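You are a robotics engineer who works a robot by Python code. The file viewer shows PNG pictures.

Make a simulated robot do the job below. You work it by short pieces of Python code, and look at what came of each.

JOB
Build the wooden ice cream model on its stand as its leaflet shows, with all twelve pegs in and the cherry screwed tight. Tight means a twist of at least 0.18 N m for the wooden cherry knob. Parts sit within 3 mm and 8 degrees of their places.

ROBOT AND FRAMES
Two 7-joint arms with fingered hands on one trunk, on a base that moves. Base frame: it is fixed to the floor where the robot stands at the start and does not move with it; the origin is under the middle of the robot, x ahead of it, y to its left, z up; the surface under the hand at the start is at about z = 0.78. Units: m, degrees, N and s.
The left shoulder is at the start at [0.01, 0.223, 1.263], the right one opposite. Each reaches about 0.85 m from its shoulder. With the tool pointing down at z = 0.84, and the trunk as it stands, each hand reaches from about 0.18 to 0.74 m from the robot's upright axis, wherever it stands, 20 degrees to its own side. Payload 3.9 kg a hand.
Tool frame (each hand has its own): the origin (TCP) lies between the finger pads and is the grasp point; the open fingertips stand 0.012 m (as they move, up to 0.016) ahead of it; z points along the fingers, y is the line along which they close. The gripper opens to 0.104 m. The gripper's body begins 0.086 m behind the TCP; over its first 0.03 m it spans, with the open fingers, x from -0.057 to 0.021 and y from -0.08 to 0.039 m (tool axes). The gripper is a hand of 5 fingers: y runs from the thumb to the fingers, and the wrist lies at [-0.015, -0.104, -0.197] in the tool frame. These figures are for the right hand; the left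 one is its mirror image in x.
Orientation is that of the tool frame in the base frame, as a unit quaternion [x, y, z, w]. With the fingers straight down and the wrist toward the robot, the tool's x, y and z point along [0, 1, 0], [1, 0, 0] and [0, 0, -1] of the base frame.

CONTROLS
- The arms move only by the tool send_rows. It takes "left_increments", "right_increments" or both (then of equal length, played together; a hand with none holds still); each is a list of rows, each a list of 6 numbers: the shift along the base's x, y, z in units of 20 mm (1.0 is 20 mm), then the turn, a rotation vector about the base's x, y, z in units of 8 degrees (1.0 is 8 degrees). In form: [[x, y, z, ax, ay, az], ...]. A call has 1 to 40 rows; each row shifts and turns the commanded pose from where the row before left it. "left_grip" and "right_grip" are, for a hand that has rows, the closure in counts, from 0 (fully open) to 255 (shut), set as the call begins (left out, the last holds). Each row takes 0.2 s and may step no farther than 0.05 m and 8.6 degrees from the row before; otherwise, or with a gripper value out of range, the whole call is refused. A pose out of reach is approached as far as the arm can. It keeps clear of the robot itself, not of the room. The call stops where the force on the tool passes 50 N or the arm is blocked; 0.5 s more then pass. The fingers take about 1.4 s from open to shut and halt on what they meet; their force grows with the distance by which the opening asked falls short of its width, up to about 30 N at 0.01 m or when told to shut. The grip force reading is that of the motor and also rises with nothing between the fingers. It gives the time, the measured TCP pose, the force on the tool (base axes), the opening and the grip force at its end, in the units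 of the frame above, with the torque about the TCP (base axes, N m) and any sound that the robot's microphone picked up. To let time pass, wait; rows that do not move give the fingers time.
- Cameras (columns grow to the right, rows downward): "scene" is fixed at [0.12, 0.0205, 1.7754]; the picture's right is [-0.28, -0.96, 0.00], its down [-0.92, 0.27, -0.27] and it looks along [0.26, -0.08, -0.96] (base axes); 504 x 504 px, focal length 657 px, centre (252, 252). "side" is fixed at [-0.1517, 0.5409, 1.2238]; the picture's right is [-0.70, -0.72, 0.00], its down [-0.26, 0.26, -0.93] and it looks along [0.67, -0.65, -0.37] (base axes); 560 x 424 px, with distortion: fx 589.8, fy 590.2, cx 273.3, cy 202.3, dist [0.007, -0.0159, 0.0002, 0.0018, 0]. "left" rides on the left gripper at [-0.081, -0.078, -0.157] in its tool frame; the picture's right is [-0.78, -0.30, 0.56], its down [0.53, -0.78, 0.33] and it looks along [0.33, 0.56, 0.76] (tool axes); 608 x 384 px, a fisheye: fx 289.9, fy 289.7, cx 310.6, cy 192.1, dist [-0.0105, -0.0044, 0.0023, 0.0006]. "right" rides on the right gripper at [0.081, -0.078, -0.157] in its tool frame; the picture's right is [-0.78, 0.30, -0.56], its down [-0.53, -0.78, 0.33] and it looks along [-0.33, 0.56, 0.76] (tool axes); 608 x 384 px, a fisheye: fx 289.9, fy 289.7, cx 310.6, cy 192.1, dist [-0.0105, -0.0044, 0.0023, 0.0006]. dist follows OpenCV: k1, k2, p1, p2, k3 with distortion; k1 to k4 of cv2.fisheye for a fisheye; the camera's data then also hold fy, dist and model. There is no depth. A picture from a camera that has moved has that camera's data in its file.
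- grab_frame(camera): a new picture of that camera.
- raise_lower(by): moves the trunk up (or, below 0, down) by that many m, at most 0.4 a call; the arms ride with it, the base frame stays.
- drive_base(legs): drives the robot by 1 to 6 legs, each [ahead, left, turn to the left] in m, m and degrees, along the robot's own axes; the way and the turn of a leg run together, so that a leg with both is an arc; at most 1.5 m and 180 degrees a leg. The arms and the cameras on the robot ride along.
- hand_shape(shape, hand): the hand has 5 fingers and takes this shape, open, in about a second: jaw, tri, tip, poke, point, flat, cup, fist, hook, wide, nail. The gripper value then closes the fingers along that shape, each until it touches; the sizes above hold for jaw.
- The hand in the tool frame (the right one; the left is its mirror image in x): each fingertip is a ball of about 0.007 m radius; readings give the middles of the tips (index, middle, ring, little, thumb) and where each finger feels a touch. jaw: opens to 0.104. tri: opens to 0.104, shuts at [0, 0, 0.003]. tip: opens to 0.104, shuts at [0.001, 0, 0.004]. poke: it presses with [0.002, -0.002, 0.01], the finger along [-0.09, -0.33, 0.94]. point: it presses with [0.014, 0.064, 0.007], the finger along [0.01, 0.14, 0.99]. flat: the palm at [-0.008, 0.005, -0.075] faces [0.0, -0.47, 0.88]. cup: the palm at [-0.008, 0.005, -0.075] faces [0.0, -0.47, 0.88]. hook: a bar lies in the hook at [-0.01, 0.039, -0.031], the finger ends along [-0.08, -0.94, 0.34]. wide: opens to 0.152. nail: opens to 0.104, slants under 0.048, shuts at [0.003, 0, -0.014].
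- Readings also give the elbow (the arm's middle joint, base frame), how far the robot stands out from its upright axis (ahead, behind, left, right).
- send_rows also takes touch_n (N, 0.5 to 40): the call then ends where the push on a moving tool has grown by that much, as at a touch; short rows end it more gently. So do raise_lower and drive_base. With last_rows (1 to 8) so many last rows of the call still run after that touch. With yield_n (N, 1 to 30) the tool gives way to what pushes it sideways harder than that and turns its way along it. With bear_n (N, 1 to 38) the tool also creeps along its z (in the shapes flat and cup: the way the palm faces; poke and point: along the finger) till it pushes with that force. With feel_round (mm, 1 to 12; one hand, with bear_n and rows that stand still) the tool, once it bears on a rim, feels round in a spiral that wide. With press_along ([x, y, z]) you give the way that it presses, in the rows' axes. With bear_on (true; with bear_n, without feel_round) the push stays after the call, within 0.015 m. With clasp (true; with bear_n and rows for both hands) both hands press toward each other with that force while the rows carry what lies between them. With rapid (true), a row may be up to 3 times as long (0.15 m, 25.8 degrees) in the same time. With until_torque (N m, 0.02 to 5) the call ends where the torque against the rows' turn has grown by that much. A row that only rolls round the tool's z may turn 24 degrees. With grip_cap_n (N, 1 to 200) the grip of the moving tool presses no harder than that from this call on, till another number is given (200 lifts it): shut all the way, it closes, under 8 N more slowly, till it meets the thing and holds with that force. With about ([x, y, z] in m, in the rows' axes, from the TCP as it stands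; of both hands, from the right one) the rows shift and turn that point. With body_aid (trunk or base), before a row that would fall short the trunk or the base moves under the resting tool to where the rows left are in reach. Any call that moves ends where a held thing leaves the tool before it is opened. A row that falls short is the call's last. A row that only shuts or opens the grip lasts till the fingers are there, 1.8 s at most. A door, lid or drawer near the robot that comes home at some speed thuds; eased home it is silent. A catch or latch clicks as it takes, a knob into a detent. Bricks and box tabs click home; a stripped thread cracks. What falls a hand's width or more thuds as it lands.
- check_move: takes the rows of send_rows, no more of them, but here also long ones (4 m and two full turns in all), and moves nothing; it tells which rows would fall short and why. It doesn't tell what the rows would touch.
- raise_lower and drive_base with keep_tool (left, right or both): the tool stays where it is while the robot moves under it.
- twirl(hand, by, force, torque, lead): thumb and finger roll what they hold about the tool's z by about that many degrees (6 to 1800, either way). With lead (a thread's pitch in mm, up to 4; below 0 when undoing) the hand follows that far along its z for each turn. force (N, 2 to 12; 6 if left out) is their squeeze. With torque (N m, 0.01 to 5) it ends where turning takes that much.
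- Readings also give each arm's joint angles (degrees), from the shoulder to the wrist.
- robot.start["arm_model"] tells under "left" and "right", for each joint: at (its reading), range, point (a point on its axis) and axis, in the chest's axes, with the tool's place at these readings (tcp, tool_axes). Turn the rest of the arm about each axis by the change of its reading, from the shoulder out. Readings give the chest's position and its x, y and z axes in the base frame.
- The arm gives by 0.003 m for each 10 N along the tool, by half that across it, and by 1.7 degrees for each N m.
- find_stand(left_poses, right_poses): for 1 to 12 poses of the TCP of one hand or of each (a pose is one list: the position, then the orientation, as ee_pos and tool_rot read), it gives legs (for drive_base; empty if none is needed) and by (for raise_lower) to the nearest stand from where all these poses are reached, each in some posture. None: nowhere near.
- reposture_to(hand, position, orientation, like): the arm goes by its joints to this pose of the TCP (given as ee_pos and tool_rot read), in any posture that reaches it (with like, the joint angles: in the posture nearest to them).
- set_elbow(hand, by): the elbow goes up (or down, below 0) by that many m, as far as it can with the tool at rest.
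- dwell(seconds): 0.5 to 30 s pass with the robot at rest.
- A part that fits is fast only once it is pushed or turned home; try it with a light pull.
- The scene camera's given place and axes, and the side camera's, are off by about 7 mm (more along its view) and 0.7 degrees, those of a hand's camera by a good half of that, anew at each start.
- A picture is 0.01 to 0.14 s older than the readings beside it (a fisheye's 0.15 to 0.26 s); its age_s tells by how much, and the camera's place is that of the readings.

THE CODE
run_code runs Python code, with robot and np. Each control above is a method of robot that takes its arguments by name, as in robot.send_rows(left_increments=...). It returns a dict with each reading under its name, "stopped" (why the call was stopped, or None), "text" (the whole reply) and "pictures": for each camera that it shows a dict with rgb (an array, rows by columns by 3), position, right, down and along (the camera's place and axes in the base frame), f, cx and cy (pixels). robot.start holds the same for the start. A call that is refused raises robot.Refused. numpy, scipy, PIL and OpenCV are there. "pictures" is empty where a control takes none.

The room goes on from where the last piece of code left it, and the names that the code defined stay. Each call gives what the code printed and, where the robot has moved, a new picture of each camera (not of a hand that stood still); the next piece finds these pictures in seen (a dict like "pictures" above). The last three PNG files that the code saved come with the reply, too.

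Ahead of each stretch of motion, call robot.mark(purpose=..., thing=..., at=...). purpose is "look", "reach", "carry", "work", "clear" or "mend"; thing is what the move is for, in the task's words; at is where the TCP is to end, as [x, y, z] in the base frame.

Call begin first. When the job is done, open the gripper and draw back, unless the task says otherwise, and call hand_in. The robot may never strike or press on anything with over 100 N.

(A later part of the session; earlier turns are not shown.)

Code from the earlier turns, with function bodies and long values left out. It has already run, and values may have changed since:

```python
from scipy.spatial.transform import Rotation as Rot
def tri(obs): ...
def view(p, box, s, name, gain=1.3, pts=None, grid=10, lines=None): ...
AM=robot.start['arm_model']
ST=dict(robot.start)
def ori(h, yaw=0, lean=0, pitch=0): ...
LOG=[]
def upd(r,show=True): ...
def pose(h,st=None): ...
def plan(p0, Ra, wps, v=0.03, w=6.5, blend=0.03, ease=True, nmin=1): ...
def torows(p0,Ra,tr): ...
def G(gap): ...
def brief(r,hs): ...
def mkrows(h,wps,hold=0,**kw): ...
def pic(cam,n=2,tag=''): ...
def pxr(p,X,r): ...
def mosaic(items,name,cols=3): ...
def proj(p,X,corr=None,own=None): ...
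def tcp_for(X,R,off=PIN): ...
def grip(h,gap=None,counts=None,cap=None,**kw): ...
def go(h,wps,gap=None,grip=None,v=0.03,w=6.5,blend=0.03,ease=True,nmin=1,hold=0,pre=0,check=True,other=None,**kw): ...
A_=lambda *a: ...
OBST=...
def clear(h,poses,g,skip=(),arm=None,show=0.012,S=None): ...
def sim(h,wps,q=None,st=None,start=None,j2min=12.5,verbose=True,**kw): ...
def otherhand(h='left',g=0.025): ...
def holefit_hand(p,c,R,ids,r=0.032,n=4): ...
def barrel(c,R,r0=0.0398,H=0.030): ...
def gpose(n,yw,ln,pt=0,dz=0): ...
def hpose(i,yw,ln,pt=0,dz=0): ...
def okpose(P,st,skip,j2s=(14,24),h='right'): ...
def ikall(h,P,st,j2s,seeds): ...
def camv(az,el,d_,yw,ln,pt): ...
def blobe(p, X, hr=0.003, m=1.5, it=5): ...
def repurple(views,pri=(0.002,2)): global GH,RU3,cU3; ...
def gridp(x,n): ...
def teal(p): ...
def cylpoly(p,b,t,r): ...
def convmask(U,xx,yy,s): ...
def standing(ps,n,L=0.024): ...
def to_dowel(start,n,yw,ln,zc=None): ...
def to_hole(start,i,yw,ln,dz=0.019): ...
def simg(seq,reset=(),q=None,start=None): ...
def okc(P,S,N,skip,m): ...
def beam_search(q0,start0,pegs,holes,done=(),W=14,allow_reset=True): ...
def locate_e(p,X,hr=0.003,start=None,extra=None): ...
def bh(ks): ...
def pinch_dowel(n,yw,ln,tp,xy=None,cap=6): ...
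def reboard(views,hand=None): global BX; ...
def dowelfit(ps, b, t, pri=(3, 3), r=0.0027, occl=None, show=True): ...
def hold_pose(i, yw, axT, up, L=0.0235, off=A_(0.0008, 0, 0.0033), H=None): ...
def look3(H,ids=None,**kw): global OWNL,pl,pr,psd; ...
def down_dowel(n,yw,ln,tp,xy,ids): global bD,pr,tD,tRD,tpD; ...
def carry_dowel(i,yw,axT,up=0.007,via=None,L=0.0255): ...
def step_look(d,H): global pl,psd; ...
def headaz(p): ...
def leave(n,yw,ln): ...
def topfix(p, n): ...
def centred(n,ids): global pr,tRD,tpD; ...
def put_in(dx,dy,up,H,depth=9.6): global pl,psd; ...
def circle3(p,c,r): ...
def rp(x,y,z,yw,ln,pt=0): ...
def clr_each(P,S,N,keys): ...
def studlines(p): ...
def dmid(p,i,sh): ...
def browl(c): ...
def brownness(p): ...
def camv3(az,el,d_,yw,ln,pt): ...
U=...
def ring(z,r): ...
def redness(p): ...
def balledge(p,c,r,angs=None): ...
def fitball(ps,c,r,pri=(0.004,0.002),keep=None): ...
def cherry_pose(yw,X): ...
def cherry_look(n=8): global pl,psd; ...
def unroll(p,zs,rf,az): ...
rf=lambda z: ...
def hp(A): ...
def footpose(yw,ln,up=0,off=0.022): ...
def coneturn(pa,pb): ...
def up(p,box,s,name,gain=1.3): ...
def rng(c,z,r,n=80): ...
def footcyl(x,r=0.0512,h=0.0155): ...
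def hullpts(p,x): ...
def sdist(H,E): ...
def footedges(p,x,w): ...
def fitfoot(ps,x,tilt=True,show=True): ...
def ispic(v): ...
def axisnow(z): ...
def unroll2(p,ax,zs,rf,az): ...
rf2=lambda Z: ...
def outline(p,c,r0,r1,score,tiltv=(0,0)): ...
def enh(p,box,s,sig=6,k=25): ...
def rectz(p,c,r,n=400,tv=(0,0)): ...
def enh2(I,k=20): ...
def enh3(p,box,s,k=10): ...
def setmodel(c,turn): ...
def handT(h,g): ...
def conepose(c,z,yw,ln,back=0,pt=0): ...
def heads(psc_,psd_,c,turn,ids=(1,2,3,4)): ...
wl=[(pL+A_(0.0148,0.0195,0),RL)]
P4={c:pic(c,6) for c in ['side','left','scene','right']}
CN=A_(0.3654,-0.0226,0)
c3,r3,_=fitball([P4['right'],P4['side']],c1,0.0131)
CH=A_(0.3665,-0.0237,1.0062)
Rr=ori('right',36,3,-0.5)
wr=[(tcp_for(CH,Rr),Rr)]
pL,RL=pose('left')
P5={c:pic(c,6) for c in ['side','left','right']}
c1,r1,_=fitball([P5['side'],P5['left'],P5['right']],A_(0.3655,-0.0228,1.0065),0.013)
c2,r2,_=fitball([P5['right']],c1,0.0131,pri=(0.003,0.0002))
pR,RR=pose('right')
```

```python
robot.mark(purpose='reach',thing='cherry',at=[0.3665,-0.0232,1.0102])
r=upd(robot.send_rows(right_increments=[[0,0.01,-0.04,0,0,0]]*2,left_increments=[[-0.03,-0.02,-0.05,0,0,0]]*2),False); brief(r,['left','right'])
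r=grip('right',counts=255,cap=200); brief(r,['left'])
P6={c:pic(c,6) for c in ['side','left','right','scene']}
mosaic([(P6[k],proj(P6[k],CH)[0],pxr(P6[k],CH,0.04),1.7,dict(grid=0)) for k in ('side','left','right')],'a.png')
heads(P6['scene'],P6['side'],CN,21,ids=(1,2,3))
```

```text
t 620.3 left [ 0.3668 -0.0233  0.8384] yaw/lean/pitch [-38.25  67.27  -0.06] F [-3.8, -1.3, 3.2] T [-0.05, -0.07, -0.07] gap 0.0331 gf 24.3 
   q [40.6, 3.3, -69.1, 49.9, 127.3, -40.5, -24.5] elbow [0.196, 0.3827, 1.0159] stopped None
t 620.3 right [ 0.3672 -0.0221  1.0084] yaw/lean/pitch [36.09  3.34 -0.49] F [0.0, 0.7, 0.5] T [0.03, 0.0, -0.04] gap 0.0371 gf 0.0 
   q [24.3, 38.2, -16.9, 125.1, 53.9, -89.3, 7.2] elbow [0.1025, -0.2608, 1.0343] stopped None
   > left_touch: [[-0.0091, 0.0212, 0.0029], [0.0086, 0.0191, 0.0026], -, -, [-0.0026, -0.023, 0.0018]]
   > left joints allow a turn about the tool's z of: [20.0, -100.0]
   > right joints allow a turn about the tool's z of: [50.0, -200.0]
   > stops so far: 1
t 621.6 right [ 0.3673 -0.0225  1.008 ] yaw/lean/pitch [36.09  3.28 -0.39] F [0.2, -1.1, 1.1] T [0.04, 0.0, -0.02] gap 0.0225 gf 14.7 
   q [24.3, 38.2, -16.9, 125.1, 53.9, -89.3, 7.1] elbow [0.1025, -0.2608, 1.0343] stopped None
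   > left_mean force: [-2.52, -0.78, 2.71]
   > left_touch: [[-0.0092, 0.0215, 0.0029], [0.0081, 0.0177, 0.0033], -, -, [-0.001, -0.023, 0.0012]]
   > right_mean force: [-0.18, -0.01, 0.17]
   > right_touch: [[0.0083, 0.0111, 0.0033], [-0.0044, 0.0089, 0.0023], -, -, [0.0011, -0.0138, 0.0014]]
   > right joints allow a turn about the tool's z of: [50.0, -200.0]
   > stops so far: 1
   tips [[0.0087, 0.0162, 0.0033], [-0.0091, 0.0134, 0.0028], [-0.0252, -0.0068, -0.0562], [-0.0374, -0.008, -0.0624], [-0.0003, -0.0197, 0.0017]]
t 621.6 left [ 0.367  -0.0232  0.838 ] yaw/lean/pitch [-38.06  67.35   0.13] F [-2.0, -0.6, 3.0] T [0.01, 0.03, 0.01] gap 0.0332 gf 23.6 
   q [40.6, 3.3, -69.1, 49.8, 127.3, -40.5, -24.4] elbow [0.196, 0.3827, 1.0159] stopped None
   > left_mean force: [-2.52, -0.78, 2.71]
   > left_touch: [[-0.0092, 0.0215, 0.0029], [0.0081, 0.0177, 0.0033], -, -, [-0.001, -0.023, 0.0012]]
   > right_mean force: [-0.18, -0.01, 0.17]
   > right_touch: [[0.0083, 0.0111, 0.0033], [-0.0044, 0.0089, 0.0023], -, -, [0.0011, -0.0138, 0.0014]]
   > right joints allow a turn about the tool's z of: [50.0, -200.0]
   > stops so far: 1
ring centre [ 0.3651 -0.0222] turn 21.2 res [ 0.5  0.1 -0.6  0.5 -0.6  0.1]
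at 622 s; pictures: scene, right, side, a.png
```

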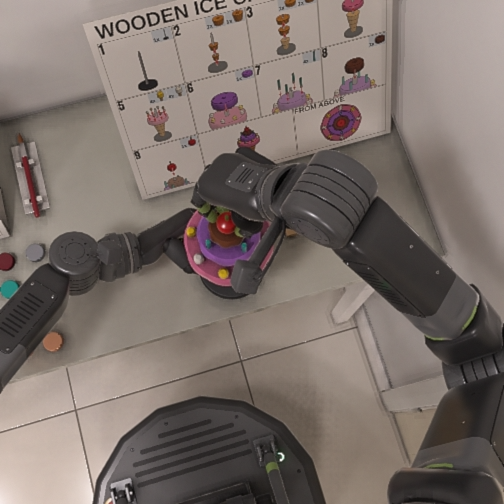

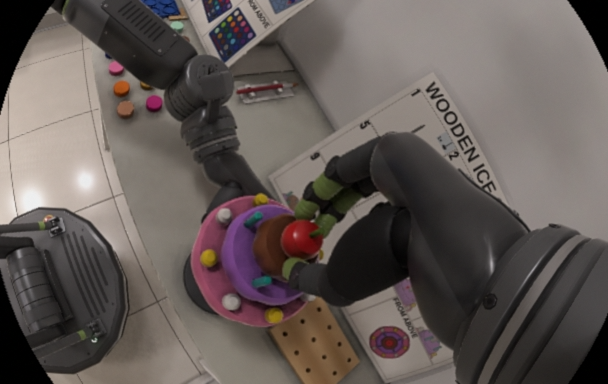

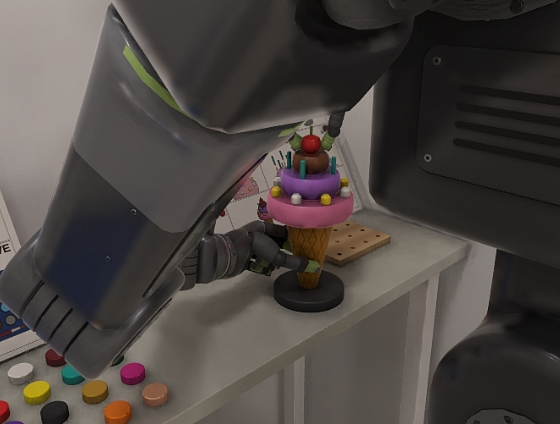

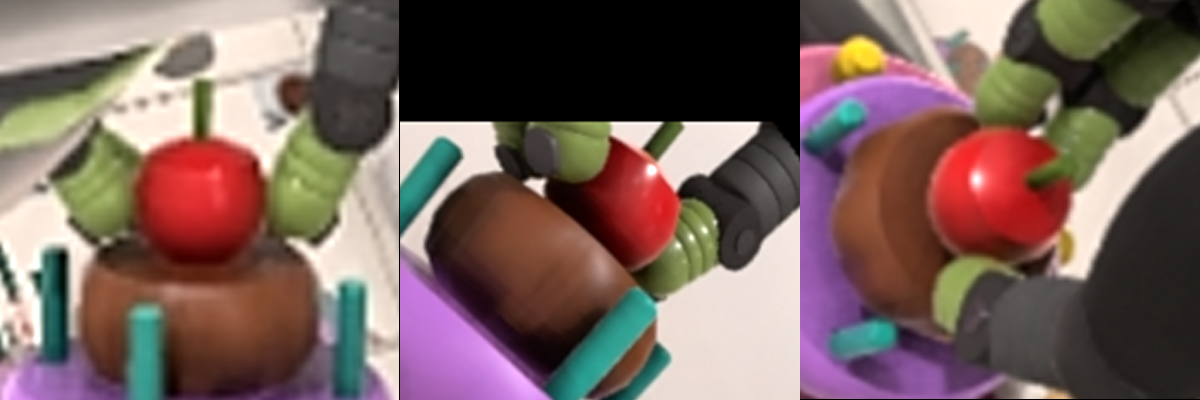

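```python
pR,RR=pose('right'); ab=RR@A_(0.001,-0.0012,0.003); print(ab)
robot.mark(purpose='work',thing='cherry: screw it tight',at=[float(v) for v in pR])
r=upd(robot.send_rows(right_increments=[[0,0,0,0,0,-1.2/8]]*25,about=[float(v) for v in ab],until_torque=0.22),False); brief(r,['right','left']); print(r['right_fingertips'])
P7={c:pic(c,6) for c in ['side','left','right','scene']}
mosaic([(P7[k],proj(P7[k],CH)[0],pxr(P7[k],CH,0.04),1.7,dict(grid=0)) for k in ('side','left','right')],'a.png')
heads(P7['scene'],P7['side'],CN,21,ids=(1,2,3))
```

```text
[-0.0016  0.0003 -0.0029]
t 626.2 right [ 0.3685 -0.0246  1.0095] yaw/lean/pitch [15.2   3.33 -0.2 ] F [0.4, -1.7, 0.1] T [0.01, 0.01, -0.04] gap 0.0001 gf 30.2 
   q [23.5, 34.7, -19.4, 130.7, 37.2, -96.2, 27.6] elbow [0.1025, -0.2461, 1.0204] stopped stopped in row 19 (right hand): the held thing left the tool; the commanded pose is now the measured one
t 626.2 left [ 0.3679 -0.0199  0.8321] yaw/lean/pitch [-37.76  67.13   0.51] F [-0.2, 1.5, 1.0] T [0.08, 0.01, 0.01] gap 0.0211 gf 24.1 
   q [40.4, 3.2, -68.9, 48.8, 127.3, -40.8, -24.8] elbow [0.1967, 0.3828, 1.0173] stopped stopped in row 19 (right hand): the held thing left the tool; the commanded pose is now the measured one
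   > left_touch: [[-0.01, 0.024, -0.0231], [0.0093, 0.0111, -0.0038], [0.0242, 0.0063, -0.035], -, [-0.0004, -0.0188, -0.0215]]
   > right_touch: [[0.0143, 0.0209, -0.0063], -, -, -, -]
   > right joints allow a turn about the tool's z of: [30.0, -220.0]
   > stops so far: 1
   > stopped in row 19 (right hand): the held thing left the tool; the commanded pose is now the measured one
[[0.0069, 0.0089, 0.0028], [-0.0083, 0.0001, 0.0024], [-0.0252, -0.0068, -0.0562], [-0.0362, -0.008, -0.0621], [0.0011, -0.0012, 0.0004]]
code325:9: RuntimeWarning: invalid value encountered in divide
  yy,xx=np.mgrid[int(u[1]-10):int(u[1]+11),int(u[0]-10):int(u[0]+11)]; s=im[yy,xx]; w_=np.clip((s[...,1]/(s[...,0]+3)-0.65)/0.12,0,1)*(s[...,2]<s[...,0]*1.03)*(np.hypot(xx-u[0],yy-u[1])<rad); u=np.array([(w_*xx).sum(),(w_*yy).sum()])/w_.sum()
Traceback (most recent call last):
  File "code333", line 6, in <module>
    heads(P7['scene'],P7['side'],CN,21,ids=(1,2,3))
    ~~~~~^^^^^^^^^^^^^^^^^^^^^^^^^^^^^^^^^^^^^^^^^^
  File "code325", line 9, in heads
    yy,xx=np.mgrid[int(u[1]-10):int(u[1]+11),int(u[0]-10):int(u[0]+11)]; s=im[yy,xx]; w_=np.clip((s[...,1]/(s[...,0]+3)-0.65)/0.12,0,1)*(s[...,2]<s[...,0]*1.03)*(np.hypot(xx-u[0],yy-u[1])<rad); u=np.array([(w_*xx).sum(),(w_*yy).sum()])/w_.sum()
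                   ~~~^^^^^^^^^
ValueError: cannot convert float NaN to integer
at 627 s; pictures: scene, right, left, side, a.png
```

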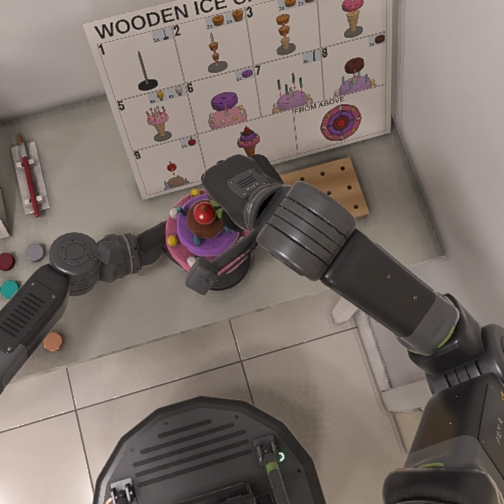

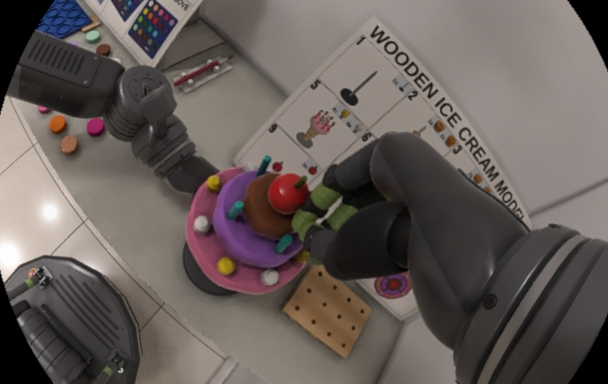

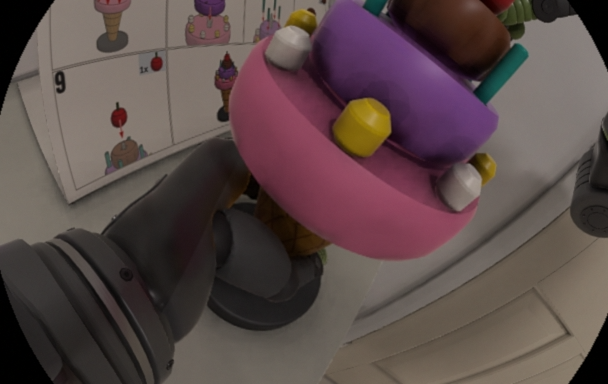

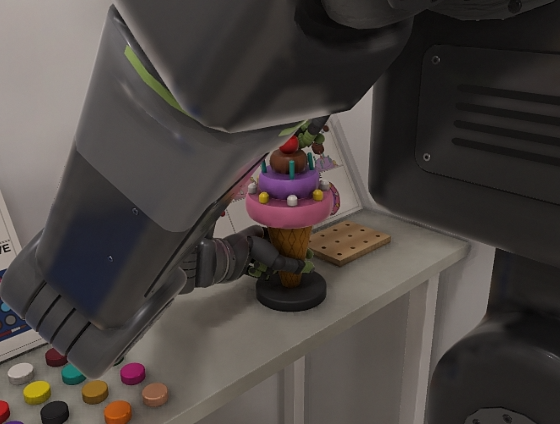

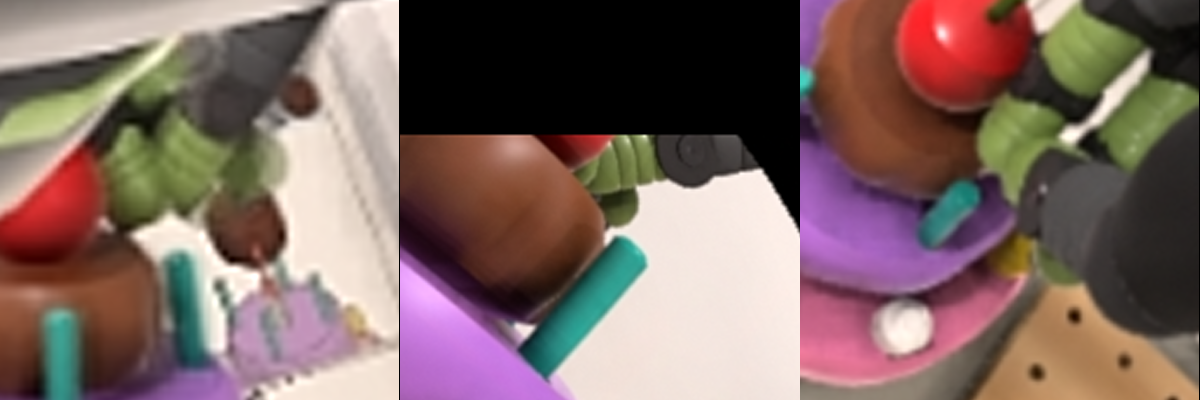

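```python
print(LOG[-1]['text'] if 'text' in LOG[-1] else LOG[-1])
P7={c:pic(c,10) for c in ['side','left','right','scene']}
view(P7['side'],(215,110,375,320),5.5,'a.png',1.7); view(P7['scene'],(155,175,265,300),8,'b.png',1.5); view(P7['right'],(160,130,360,310),5,'c.png',1.7)
```

```text
t: 626.2
left_ee_pos: [0.3679, -0.0199, 0.8321]
left_tool_rot: [0.747, 0.369, -0.498, 0.24]
left_ft_force: [-0.2, 1.5, 1.0]
left_ft_torque: [0.08, 0.01, 0.01]
left_finger_gap: 0.0211
left_grasp_force: 24.1
left_shape: tri
left_fingertips: [[-0.0088, 0.013, 0.0019], [0.0087, 0.0112, 0.0009], [0.025, -0.0033, -0.0665], [0.0376, -0.005, -0.0699], [0.0006, -0.0133, 0.0006]]
left_touch: [[-0.01, 0.024, -0.0231], [0.0093, 0.0111, -0.0038], [0.0242, 0.0063, -0.035], -, [-0.0004, -0.0188, -0.0215]]
left_joint angles: [40.4, 3.2, -68.9, 48.8, 127.3, -40.8, -24.8]
left_elbow: [0.1967, 0.3828, 1.0173]
right_ee_pos: [0.3685, -0.0246, 1.0095]
right_tool_rot: [0.607, 0.794, 0.019, -0.022]
right_ft_force: [0.4, -1.7, 0.1]
right_ft_torque: [0.01, 0.01, -0.04]
right_finger_gap: 0.0001
right_grasp_force: 30.2
right_shape: tri
right_fingertips: [[0.0069, 0.0089, 0.0028], [-0.0083, 0.0001, 0.0024], [-0.0252, -0.0068, -0.0562], [-0.0362, -0.008, -0.0621], [0.0011, -0.0012, 0.0004]]
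right_touch: [[0.0143, 0.0209, -0.0063], -, -, -, -]
right_joint angles: [23.5, 34.7, -19.4, 130.7, 37.2, -96.2, 27.6]
right_elbow: [0.1025, -0.2461, 1.0204]
right joints allow a turn about the tool's z of: [30.0, -220.0]
trunk travel left (down, up): [-0.378, 0.014]
robot x, y, heading: [-0.0346, 0.1595, 0.1]
stands out: [0.488, 0.312, 0.3, 0.48]
chest position: [-0.0601, 0.1568, 1.2637]
chest axes: [[1.0, -0.0005, -0.0026], [0.0005, 1.0, 0.0018], [0.0025, -0.0018, 1.0]]
stops so far: 1
stopped in row 19 (right hand): the held thing left the tool; the commanded pose is now the measured one
at 627 s; pictures: a.png, b.png, c.png
```

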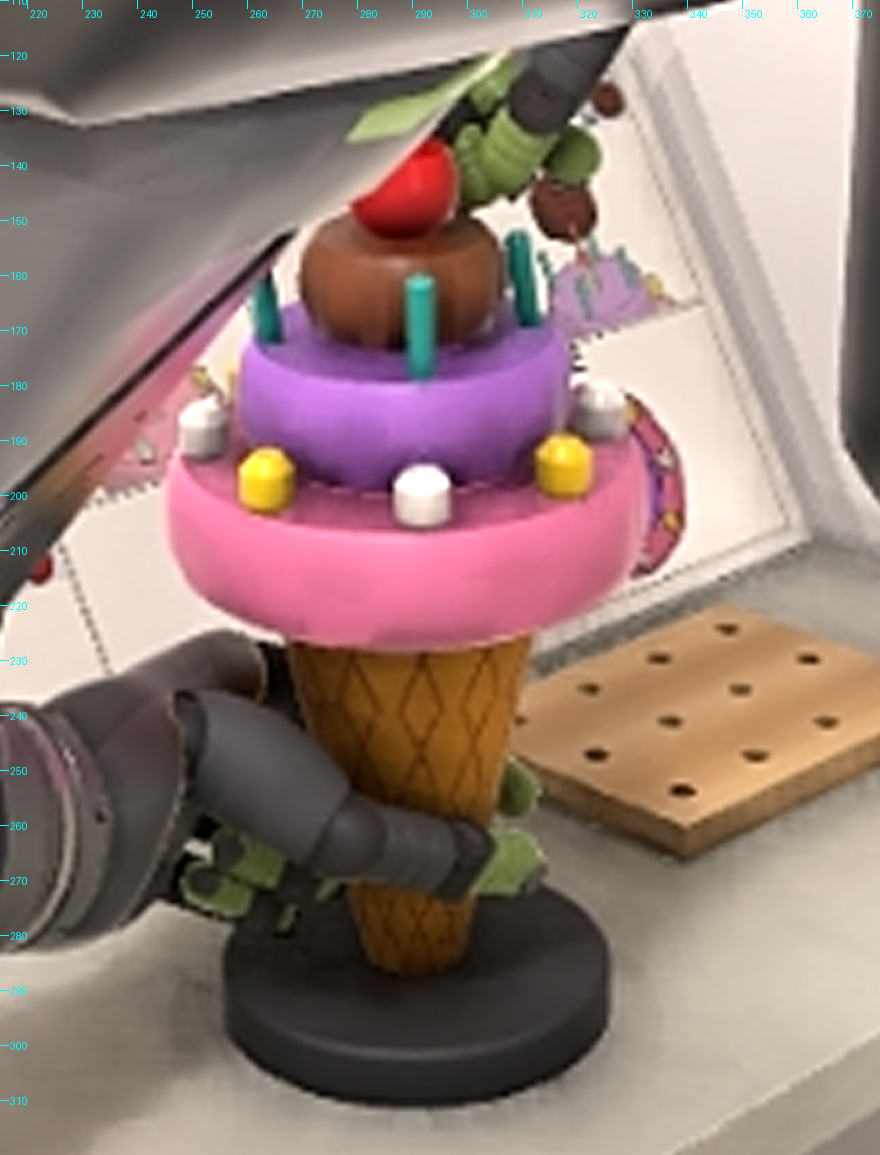

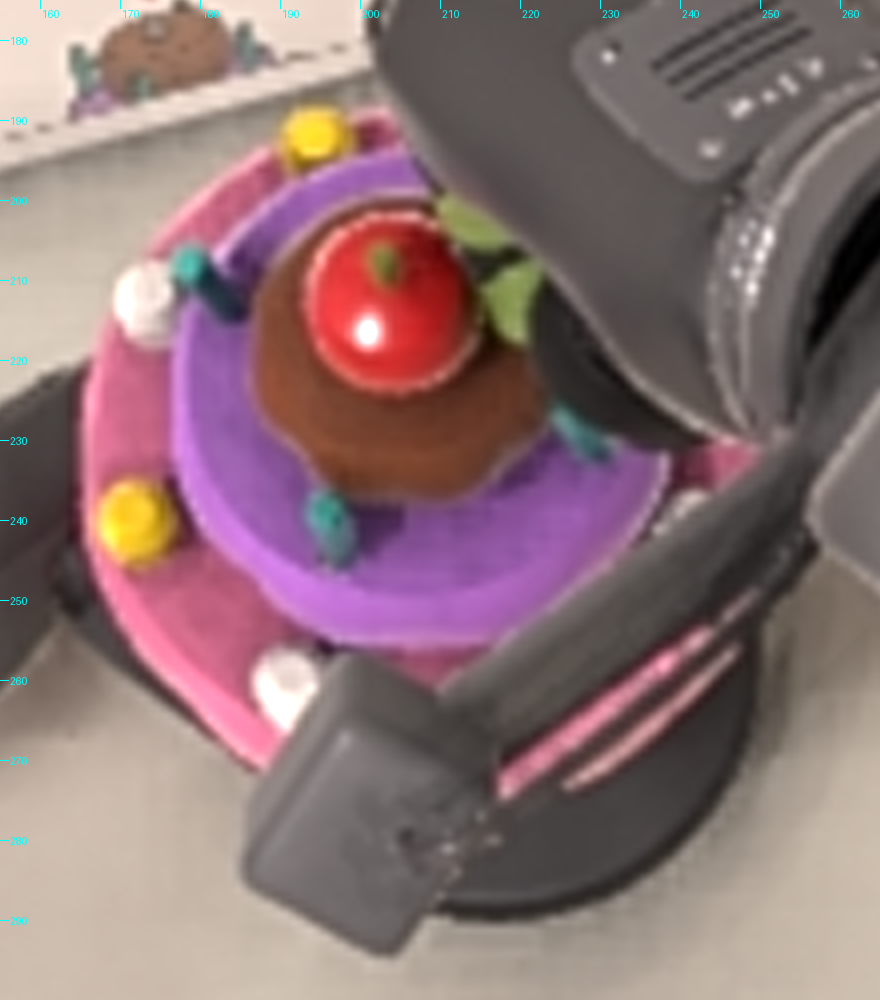

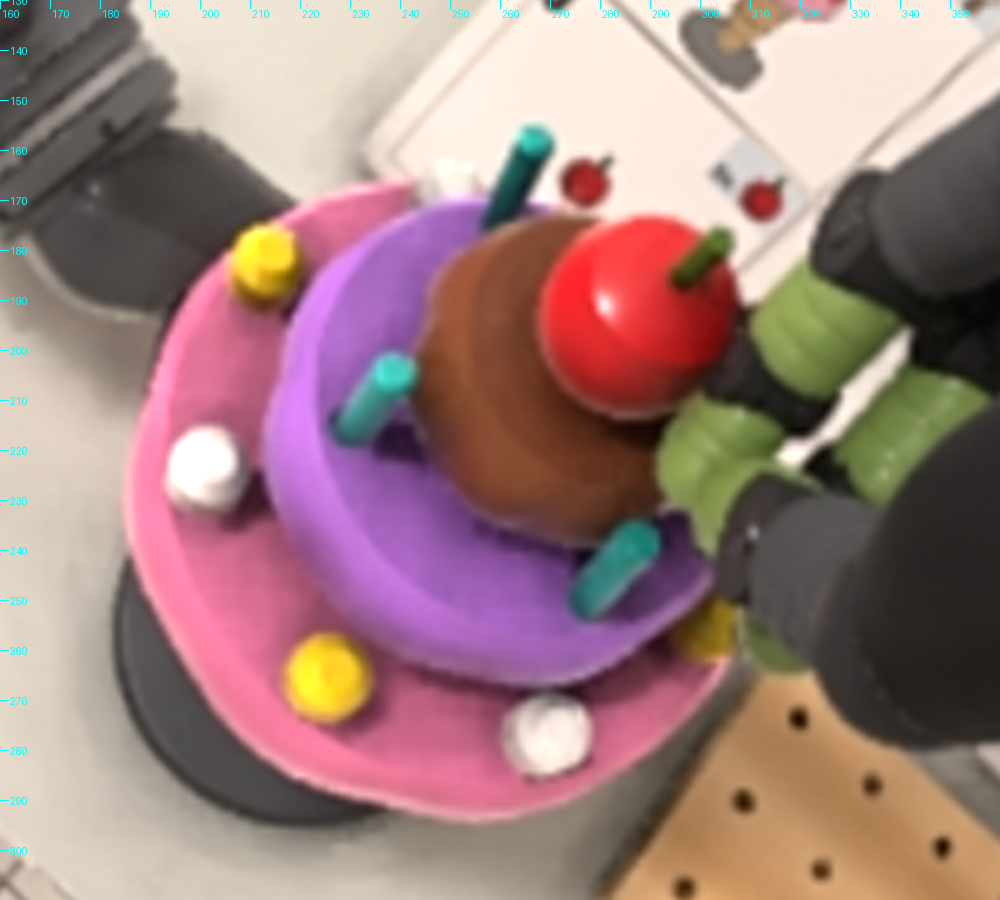

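```python
xf=fitfoot([P7['side'],P7['scene'],P7['right']],[0.379,-0.004,0,0]); xf=fitfoot([P7['side'],P7['scene']],xf,show=False)
c1,r1,_=fitball([P7['side'],P7['scene'],P7['right']],A_(0.383,0.002,1.0065),0.013)
for a,b in (((263.7,197),(171.8,240.2)),((291.8,200),(190.8,261)),((252,187.5),(173.5,212.5))):
    print(tri([(P7['side'],np.array(a)),(P7['scene'],np.array(b))]))
```

```text
foot [ 0.3834 -0.0041] tilt [-0.32  1.63] [(65, 0.21), (27, 0.24), (42, 1.06)]
foot [ 0.3833 -0.0039] tilt [-0.43  1.82] [(65, 0.22), (27, 0.2)]
ball [0.3849 0.0014 1.0069] r 12.39 [29, 31, 21]
(array([0.3805, 0.0506, 0.9465]), array([-0.2683, -0.0697,  0.2293,  0.1565]))
(array([0.3457, 0.0337, 0.9472]), array([-0.4035, -0.0963,  0.3406,  0.2465]))
(array([0.4167, 0.0386, 0.9474]), array([-0.3201, -0.0866,  0.2681,  0.1776]))
at 627 s; pictures: a.png
```

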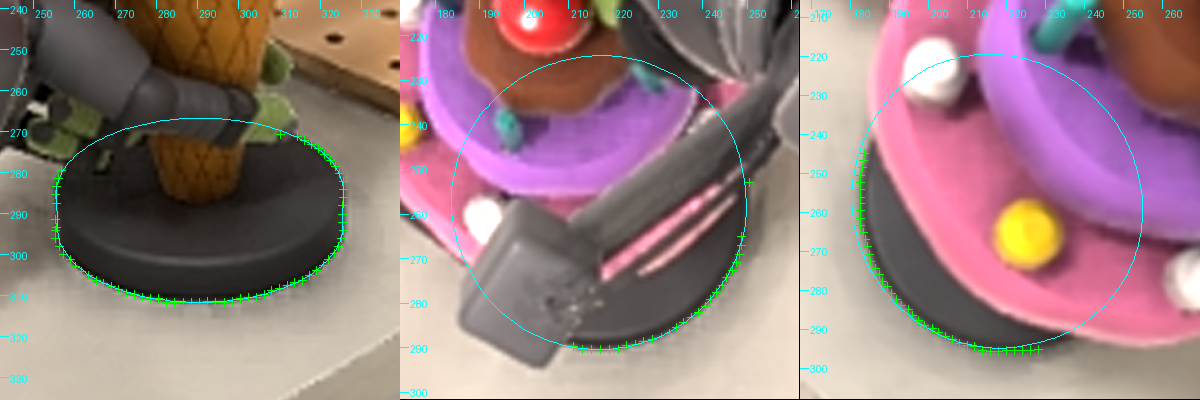

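```python
def dguess(c,turn,i,tv=(0,0)):
    a=np.radians(turn+90*i); d=0.032*A_(np.cos(a),np.sin(a),0); b=A_(c[0],c[1],0.9695)+d; b[2]-=d[0]*tv[0]+d[1]*tv[1]; return b,b+A_(tv[0],tv[1],1)*0.023
cP=(0.3846,0.0005)
items=[]
for i in range(4):
    b,t=dguess(cP,49.5,i,(0,0.025))
    for k in ('side','scene','right','left'):
        p=P7[k]; items.append((p,proj(p,(b+t)/2)[0],pxr(p,b,0.022),1.7,dict(grid=0,lines=[np.vstack([U:=cylpoly(p,b,t,0.0027),U[:1]])])))
mosaic(items,'a.png',4)
```

```text
at 627 s; pictures: a.png
```

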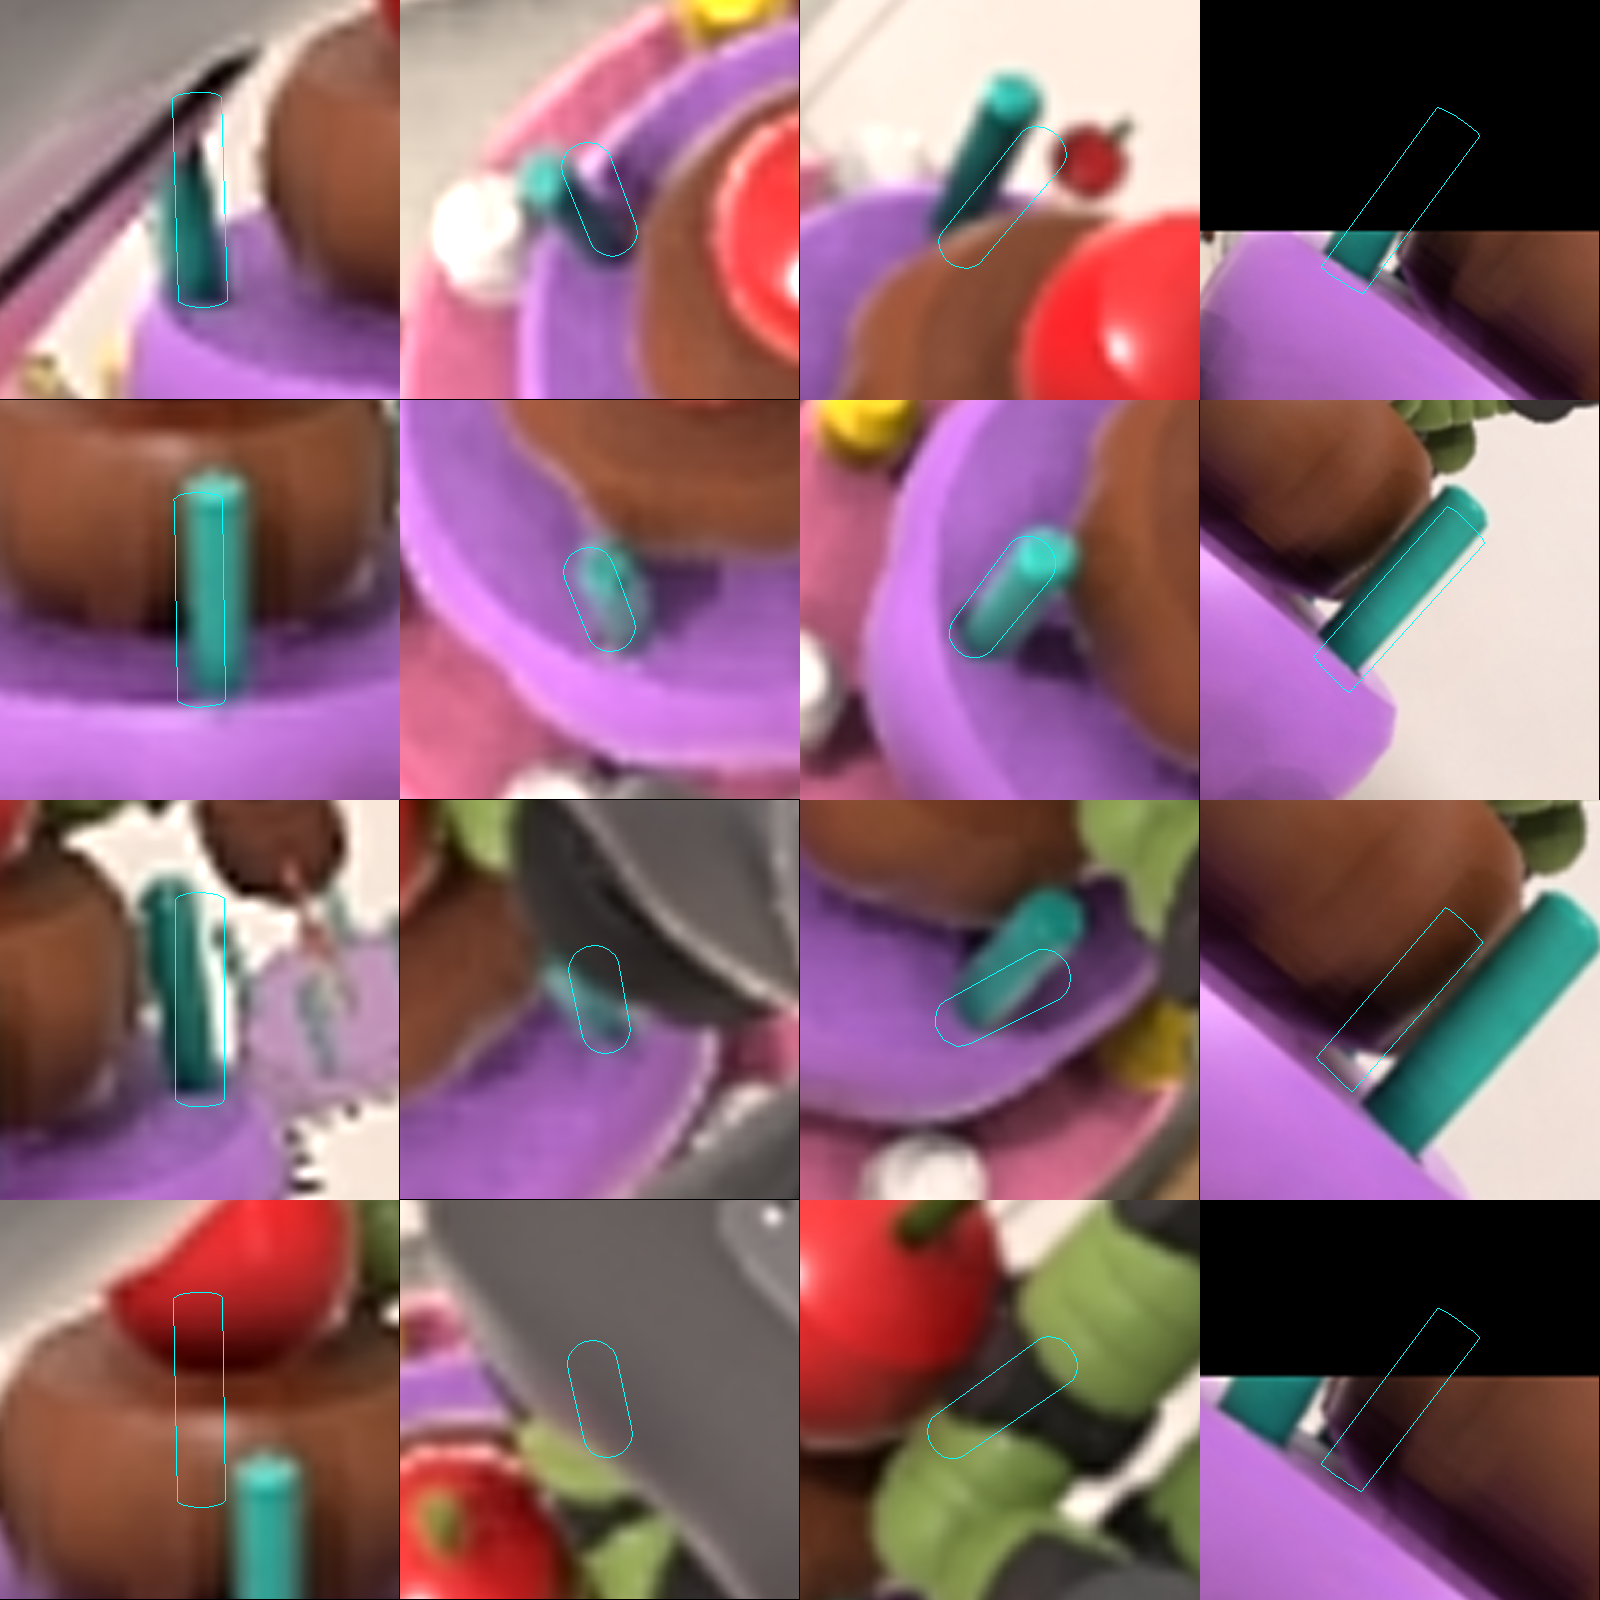

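```python
for L in LOG:
    for h in ('left','right'):
        if h+'_ft_force' in L and L.get(h+'_touch') and L['t']>440:
            R=Rot.from_quat(L[h+'_tool_rot']).as_matrix(); F=np.array(L[h+'_ft_force'])@R; T=np.array(L[h+'_fingertips'])
            print(L['t'],h,L.get(h+'_shape'),'Ftool',np.round(F,1),'idx',T[0]*1e3,'th',T[4]*1e3,'gf',L[h+'_grasp_force'],'gap',L[h+'_finger_gap'],[i for i,t in enumerate(L[h+'_touch']) if t])
setmodel((0.368,-0.019),3); OBST.pop('hand',None); CH0=A_(0.368,-0.019,1.0068)
for ln in (40,50,60):
  for yw in (-20,-40,-60,-80):
    Q=ori('right',yw,ln,0); P=(tcp_for(CH0,Q),Q); q,o=sim('right',[rp(0.36,-0.06,1.04,(15+yw)/2,ln/2),P],verbose=False); lo,hi=np.array(AM['right']['range']).T
    print(yw,ln,np.round(q),'margin',int(np.minimum(q-lo,hi-q).min()),'elbow',np.round(o[-1][1][3],2),'edge %.3f'%o[-1][2],end=' '); clear('right',[P],0.0245,skip=('cherry',),arm=[o[-1]],show=0.008)
```

```text
440.4 right tip Ftool [ 0.3  0.1 -0.2] idx [-0.6 17.4  4.1] th [  0.3 -18.9   3.1] gf 6.0 gap 0.0209 [0, 4]
446.7 right tip Ftool [ 0.3 -0.6  0.5] idx [-0.6 17.4  4.1] th [  0.3 -18.9   3.1] gf 5.9 gap 0.0205 [0, 4]
447.6 right tip Ftool [-0.5 -0.1  0.5] idx [-0.6 17.4  4.1] th [  0.3 -18.9   3.1] gf 6.1 gap 0.0205 [0, 4]
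450.8 right tip Ftool [ 0.7 -1.9 -0.6] idx [ 0.2 15.9  4. ] th [  0.3 -18.9   3.1] gf 6.1 gap 0.0196 [0, 4]
451.7 right tip Ftool [ 1.1  0.7 -3. ] idx [ 0.2 15.9  4. ] th [  0.3 -18.9   3.1] gf 6.3 gap 0.0196 [0, 4]
539.1 left tip Ftool [-1.2 -0.8 -1.5] idx [-0.1 36.9  4.4] th [ -0.2 -37.4   2. ] gf 0.1 gap 0.0587 [0, 4]
541.0 left tip Ftool [-10.7  -2.1 -11.8] idx [ 0.5 35.8  3.6] th [ -1.2 -38.6   3.5] gf 0.0 gap 0.06 [0, 4]
602.1 left tip Ftool [-5.  -0.2 -8.7] idx [-1.1 32.5  4.1] th [ -2.3 -36.6   2.8] gf 0.5 gap 0.0541 [0, 4]
602.1 right tip Ftool [ 3.6 -1.6 -3.8] idx [ 0.3 28.8  4.2] th [  2.6 -28.4   3.3] gf 0.1 gap 0.0423 [4]
604.6 right tip Ftool [ 3.5 -0.8  0.8] idx [ 0.3 28.8  4.2] th [ -0.6 -29.9   2.6] gf 0.0 gap 0.0437 [4]
607.4 right tip Ftool [0.6 0.3 0.5] idx [ 0.3 28.8  4.2] th [ -0.6 -29.9   2.6] gf 0.1 gap 0.0436 [4]
615.9 left tri Ftool [-0.9 -0.5  1.7] idx [-8.7 24.4  4.1] th [  0.4 -27.8   3.8] gf 23.5 gap 0.0339 [0, 1, 4]
618.0 left tri Ftool [-4.   0.4  8.3] idx [-9.6 24.7  3.3] th [ -0.4 -27.1   3.5] gf 24.3 gap 0.0329 [0, 1, 4]
619.6 left tri Ftool [-2.  -1.8  2.9] idx [-8.5 25.1  4. ] th [ -1.  -27.1   3.2] gf 23.7 gap 0.0331 [0, 1, 4]
620.3 left tri Ftool [-4.3 -2.2  1.9] idx [-8.5 25.1  4. ] th [ -1.  -27.1   3.2] gf 24.3 gap 0.0331 [0, 1, 4]
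621.6 left tri Ftool [-3.4 -1.2  0.4] idx [-9.3 25.2  4.6] th [ -1.  -27.1   3.2] gf 23.6 gap 0.0332 [0, 1, 4]
621.6 right tri Ftool [-0.9 -0.5 -1.2] idx [ 8.7 16.2  3.3] th [ -0.3 -19.7   1.7] gf 14.7 gap 0.0225 [0, 1, 4]
626.2 left tri Ftool [-0.5 -1.1 -1.4] idx [-8.8 13.   1.9] th [  0.6 -13.3   0.6] gf 24.1 gap 0.0211 [0, 1, 2, 4]
626.2 right tri Ftool [-1.7 -0.1 -0.2] idx [6.9 8.9 2.8] th [ 1.1 -1.2  0.4] gf 30.2 gap 0.0001 [0]
-20 40 [  0.  21.   1. 136.  30. -81.  53.] margin 7 elbow [-0.   -0.18  0.96] edge -0.252    clear: [('brown', 3.8, 'ttip', 0)]
-40 40 [ -1.  16.  -9. 141.   2. -87.  72.] margin 2 elbow [-0.01 -0.15  0.95] edge -0.219    clear: [('brown', 3.8, 'ttip', 0)]
-60 40 [   9.   23.  -31.  140.  -18. -103.  102.] margin 3 elbow [ 0.04 -0.18  0.96] edge -0.258    clear: [('brown', 3.8, 'ttip', 0)]
-80 40 [  22.   21.  -47.  133.  -27. -124.  121.] margin -9 elbow [ 0.11 -0.17  0.98] edge -0.242    clear: [('brown', 3.8, 'ttip', 0)]
-20 50 [ -6.  17.   8. 134.  38. -72.  48.] margin 9 elbow [-0.03 -0.16  0.95] edge -0.230    clear: [('brown', 3.7, 'ttip', 0)]
-40 50 [ -9.  12.  -3. 141.   7. -71.  71.] margin 2 elbow [-0.05 -0.14  0.94] edge -0.200    clear: [('brown', 3.7, 'ttip', 0)]
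-60 50 [ -6.  12. -21. 141. -25. -83.  96.] margin 2 elbow [-0.04 -0.13  0.94] edge -0.200    clear: [('brown', 3.7, 'ttip', 0)]
-80 50 [   4.   11.  -37.  135.  -46. -103.  114.] margin 9 elbow [ 0.02 -0.12  0.94] edge -0.191    clear: [('brown', 3.7, 'ttip', 0)]
-20 60 [-10.  12.  13. 131.  48. -64.  42.] margin 12 elbow [-0.06 -0.14  0.95] edge -0.208    clear: [('brown', 3.6, 'ttip', 0)]
-40 60 [-16.  12.   0. 139.  12. -55.  73.] margin 4 elbow [-0.09 -0.14  0.95] edge -0.201    clear: [('brown', 3.6, 'ttip', 0)]
-60 60 [-14.  12. -18. 140. -28. -66. 104.] margin 3 elbow [-0.08 -0.13  0.95] edge -0.200    clear: [('brown', 3.6, 'ttip', 0)]
-80 60 [ -3.  12. -37. 134. -52. -91. 124.] margin 9 elbow [-0.02 -0.12  0.94] edge -0.199    clear: [('brown', 3.6, 'ttip', 0)]
at 627 s; pictures: none, as the robot has not moved
```

```python
CN=A_(0.3845,-0.004,0); setmodel(CN,49.5)
pL,RL=pose('left'); pR,RR=pose('right')
AX=A_(0.3843,-0.0040,0.832); print('axis in left tool',(AX-pL)@RL)
def about(P,c,ang,shift=(0,0,0)):
    Q=Rot.from_euler('z',ang,degrees=True).as_matrix(); return (np.array(c)+Q@(P[0]-np.array(c))+np.array(shift),Q@P[1])
P0L=(pL+A_(0.0012,0.0015,0.002),RL)
wl=[about(P0L,AX,a) for a in (0,10,20,30,40)]
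q,o=sim('left',wl,v=0.004,w=3); print(np.round([x[0] for x in o[::3]]))
clear('left',plan(pL,RL,wl,v=0.004,w=3),0.052,arm=o,S=handT('left',0.052),show=0.02)
sh=A_(0.368-0.3843,-0.019+0.004,0)
w2=[about(wl[-1],AX,-46*f,sh*f) for f in (0.25,0.5,0.75,1)]
q2,o2=sim('left',w2,q=q,start=wl[-1],v=0.004,w=3); print(np.round([x[0] for x in o2[::3]]))
clear('left',plan(*wl[-1],w2,v=0.004,w=3),0.03,arm=o2,skip=('cone','pink','foot'),S=handT('left',0.03),show=0.03)
wr=[(pR+A_(-0.003,-0.005,0.002),RR),rp(0.367,-0.026,1.026,24,3,-0.5)]
q,o=sim('right',wr,v=0.004); clear('right',plan(pR,RR,wr,v=0.004),0.003,arm=o,S=handT('right',0.003))
for g in (0.02,0.04,0.06,0.08,0.104): clear('right',wr[-1:],g)
```

```text
axis in left tool [ 0.0089  0.0032 -0.0208]
sim end q [ 40.  11. -91.  77. 134.  25.  -7.] elbow [0.185 0.425 1.013] | min elbow edge y 0.314 at x 0.20 min wrist y 0.159 limit margin [102  26  56  47  30  74 147]
[[ 40.   3. -69.  49. 127. -41. -25.]
 [ 38.   7. -70.  58. 125. -29. -19.]
 [ 36.  10. -73.  66. 123. -15. -13.]
 [ 37.  12. -81.  71. 123.   0.  -5.]
 [ 40.  12. -90.  75. 130.  16.  -4.]
 [ 40.  11. -91.  77. 134.  25.  -7.]]
   clear: [('cone', -3.6, 'curled', 0), ('foot', 4.4, 'curled', 0), ('pink', 15.3, 'palm', 15)]
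sim end q [ 43.   0. -72.  44. 131. -46. -28.] elbow [0.205 0.362 1.028] | min elbow edge y 0.297 at x 0.21 min wrist y 0.161 limit margin [100  23  56  42  31  69 144]
[[ 40.  12. -91.  77. 133.  23.  -6.]
 [ 40.  12. -88.  74. 125.  10.  -2.]
 [ 35.  10. -76.  69. 117.  -8.  -5.]
 [ 35.   8. -70.  63. 118. -23. -13.]
 [ 40.   5. -73.  55. 129. -32. -22.]
 [ 42.   1. -72.  45. 131. -44. -27.]]
   clear: [('table', 21.1, 'curled', 0)]
sim end q [ 26.  37. -17. 129.  46. -95.  20.] elbow [ 0.11  -0.256  1.031] | min elbow edge y -0.331 at x 0.11 min wrist y -0.092 limit margin [ 89  58 128  13 118  19 145]
   clear: [('cherry', -5.9, 'index', 0), ('stem', -1.8, 'index', 0), ('brown', 3.6, 'middle', 0), ('d2', 6.4, 'ttip', 0)]
   clear: [('cherry', -3.5, 'itip', 0), ('stem', 2.6, 'index', 0)]
   clear: [('cherry', -3.8, 'itip', 0), ('stem', 3.5, 'itip', 0)]
   clear: [('cherry', -1.6, 'itip', 0), ('stem', 8.3, 'itip', 0)]
   clear: [('cherry', 5.6, 'itip', 0)]
   clear: ('cherry', 16)
at 627 s; pictures: none, as the robot has not moved
```

```python
pR,RR=pose('right')
a=mkrows('right',[(pR+A_(-0.001,-0.011,0.001),RR)],nmin=9)
Pm=(pR+A_(-0.001,-0.011,0.001),RR); Pe=rp(0.366,-0.036,1.034,15,3,-0.5)
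b=torows(Pm[0],Pm[1],plan(Pm[0],Pm[1],[Pe],v=0.008,nmin=4))
setmodel((0.3845,-0.005),49.5)
for g in (0.02,0.04,0.06,0.08,0.104): clear('right',[Pe],g)
sim('right',[Pm,Pe])
robot.mark(purpose='mend',thing='stand, tilted when the cherry slipped from the grip: let it settle',at=[float(v) for v in Pe[0]])
r=upd(robot.send_rows(right_increments=a+b,right_grip=G(0.004)),False); brief(r,['right','left'])
P8={c:pic(c,8) for c in ['side','left','right','scene']}
xf=fitfoot([P8['side'],P8['scene']],[0.383,-0.004,0,0],show=False)
c1,r1,_=fitball([P8['side'],P8['scene'],P8['right']],A_(0.385,-0.004,1.0065),0.013)
view(P8['side'],(215,110,375,320),5.5,'a.png',1.7); view(P8['scene'],(155,175,265,300),8,'b.png',1.5)
```

```text
clear: [('cherry', 10.0, 'itip', 0)]
   clear: [('cherry', 9.1, 'itip', 0)]
   clear: [('cherry', 11.0, 'itip', 0)]
   clear: ('cherry', 15)
   clear: ('cherry', 23)
sim end q [ 26.  36. -17. 132.  41. -99.  28.] elbow [ 0.112 -0.253  1.03 ] | min elbow edge y -0.328 at x 0.11 min wrist y -0.088 limit margin [ 89  59 129  12 123  16 144]
t 630.5 right [ 0.3659 -0.036   1.0348] yaw/lean/pitch [15.35  3.03 -0.57] F [0.3, 0.1, -0.4] T [0.01, -0.02, 0.0] gap 0.006 gf 0.1 
   q [26.1, 36.2, -16.8, 132.0, 41.2, -99.3, 27.8] elbow [0.1108, -0.2498, 1.0298] stopped None
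t 630.5 left [ 0.3683 -0.0199  0.8308] yaw/lean/pitch [-37.75  67.09   0.95] F [-0.4, -1.0, -3.9] T [0.05, 0.13, -0.03] gap 0.0204 gf 23.3 
   q [40.3, 3.2, -69.1, 48.8, 127.2, -40.6, -24.6] elbow [0.1942, 0.3799, 1.0148] stopped None
   > left_touch: [[-0.0103, 0.0242, -0.0233], [0.0093, 0.0106, -0.0042], [0.0238, 0.0066, -0.0366], -, [-0.0012, -0.0196, -0.0214]]
   > right joints allow a turn about the tool's z of: [30.0, -220.0]
   > stops so far: 1
foot [ 0.3832 -0.0034] tilt [-0.24  1.5 ] [(64, 0.24), (36, 0.15)]
ball [0.3858 0.0001 1.0072] r 12.73 [27, 30, 22]
at 631 s; pictures: scene, right, side, a.png, b.png
```

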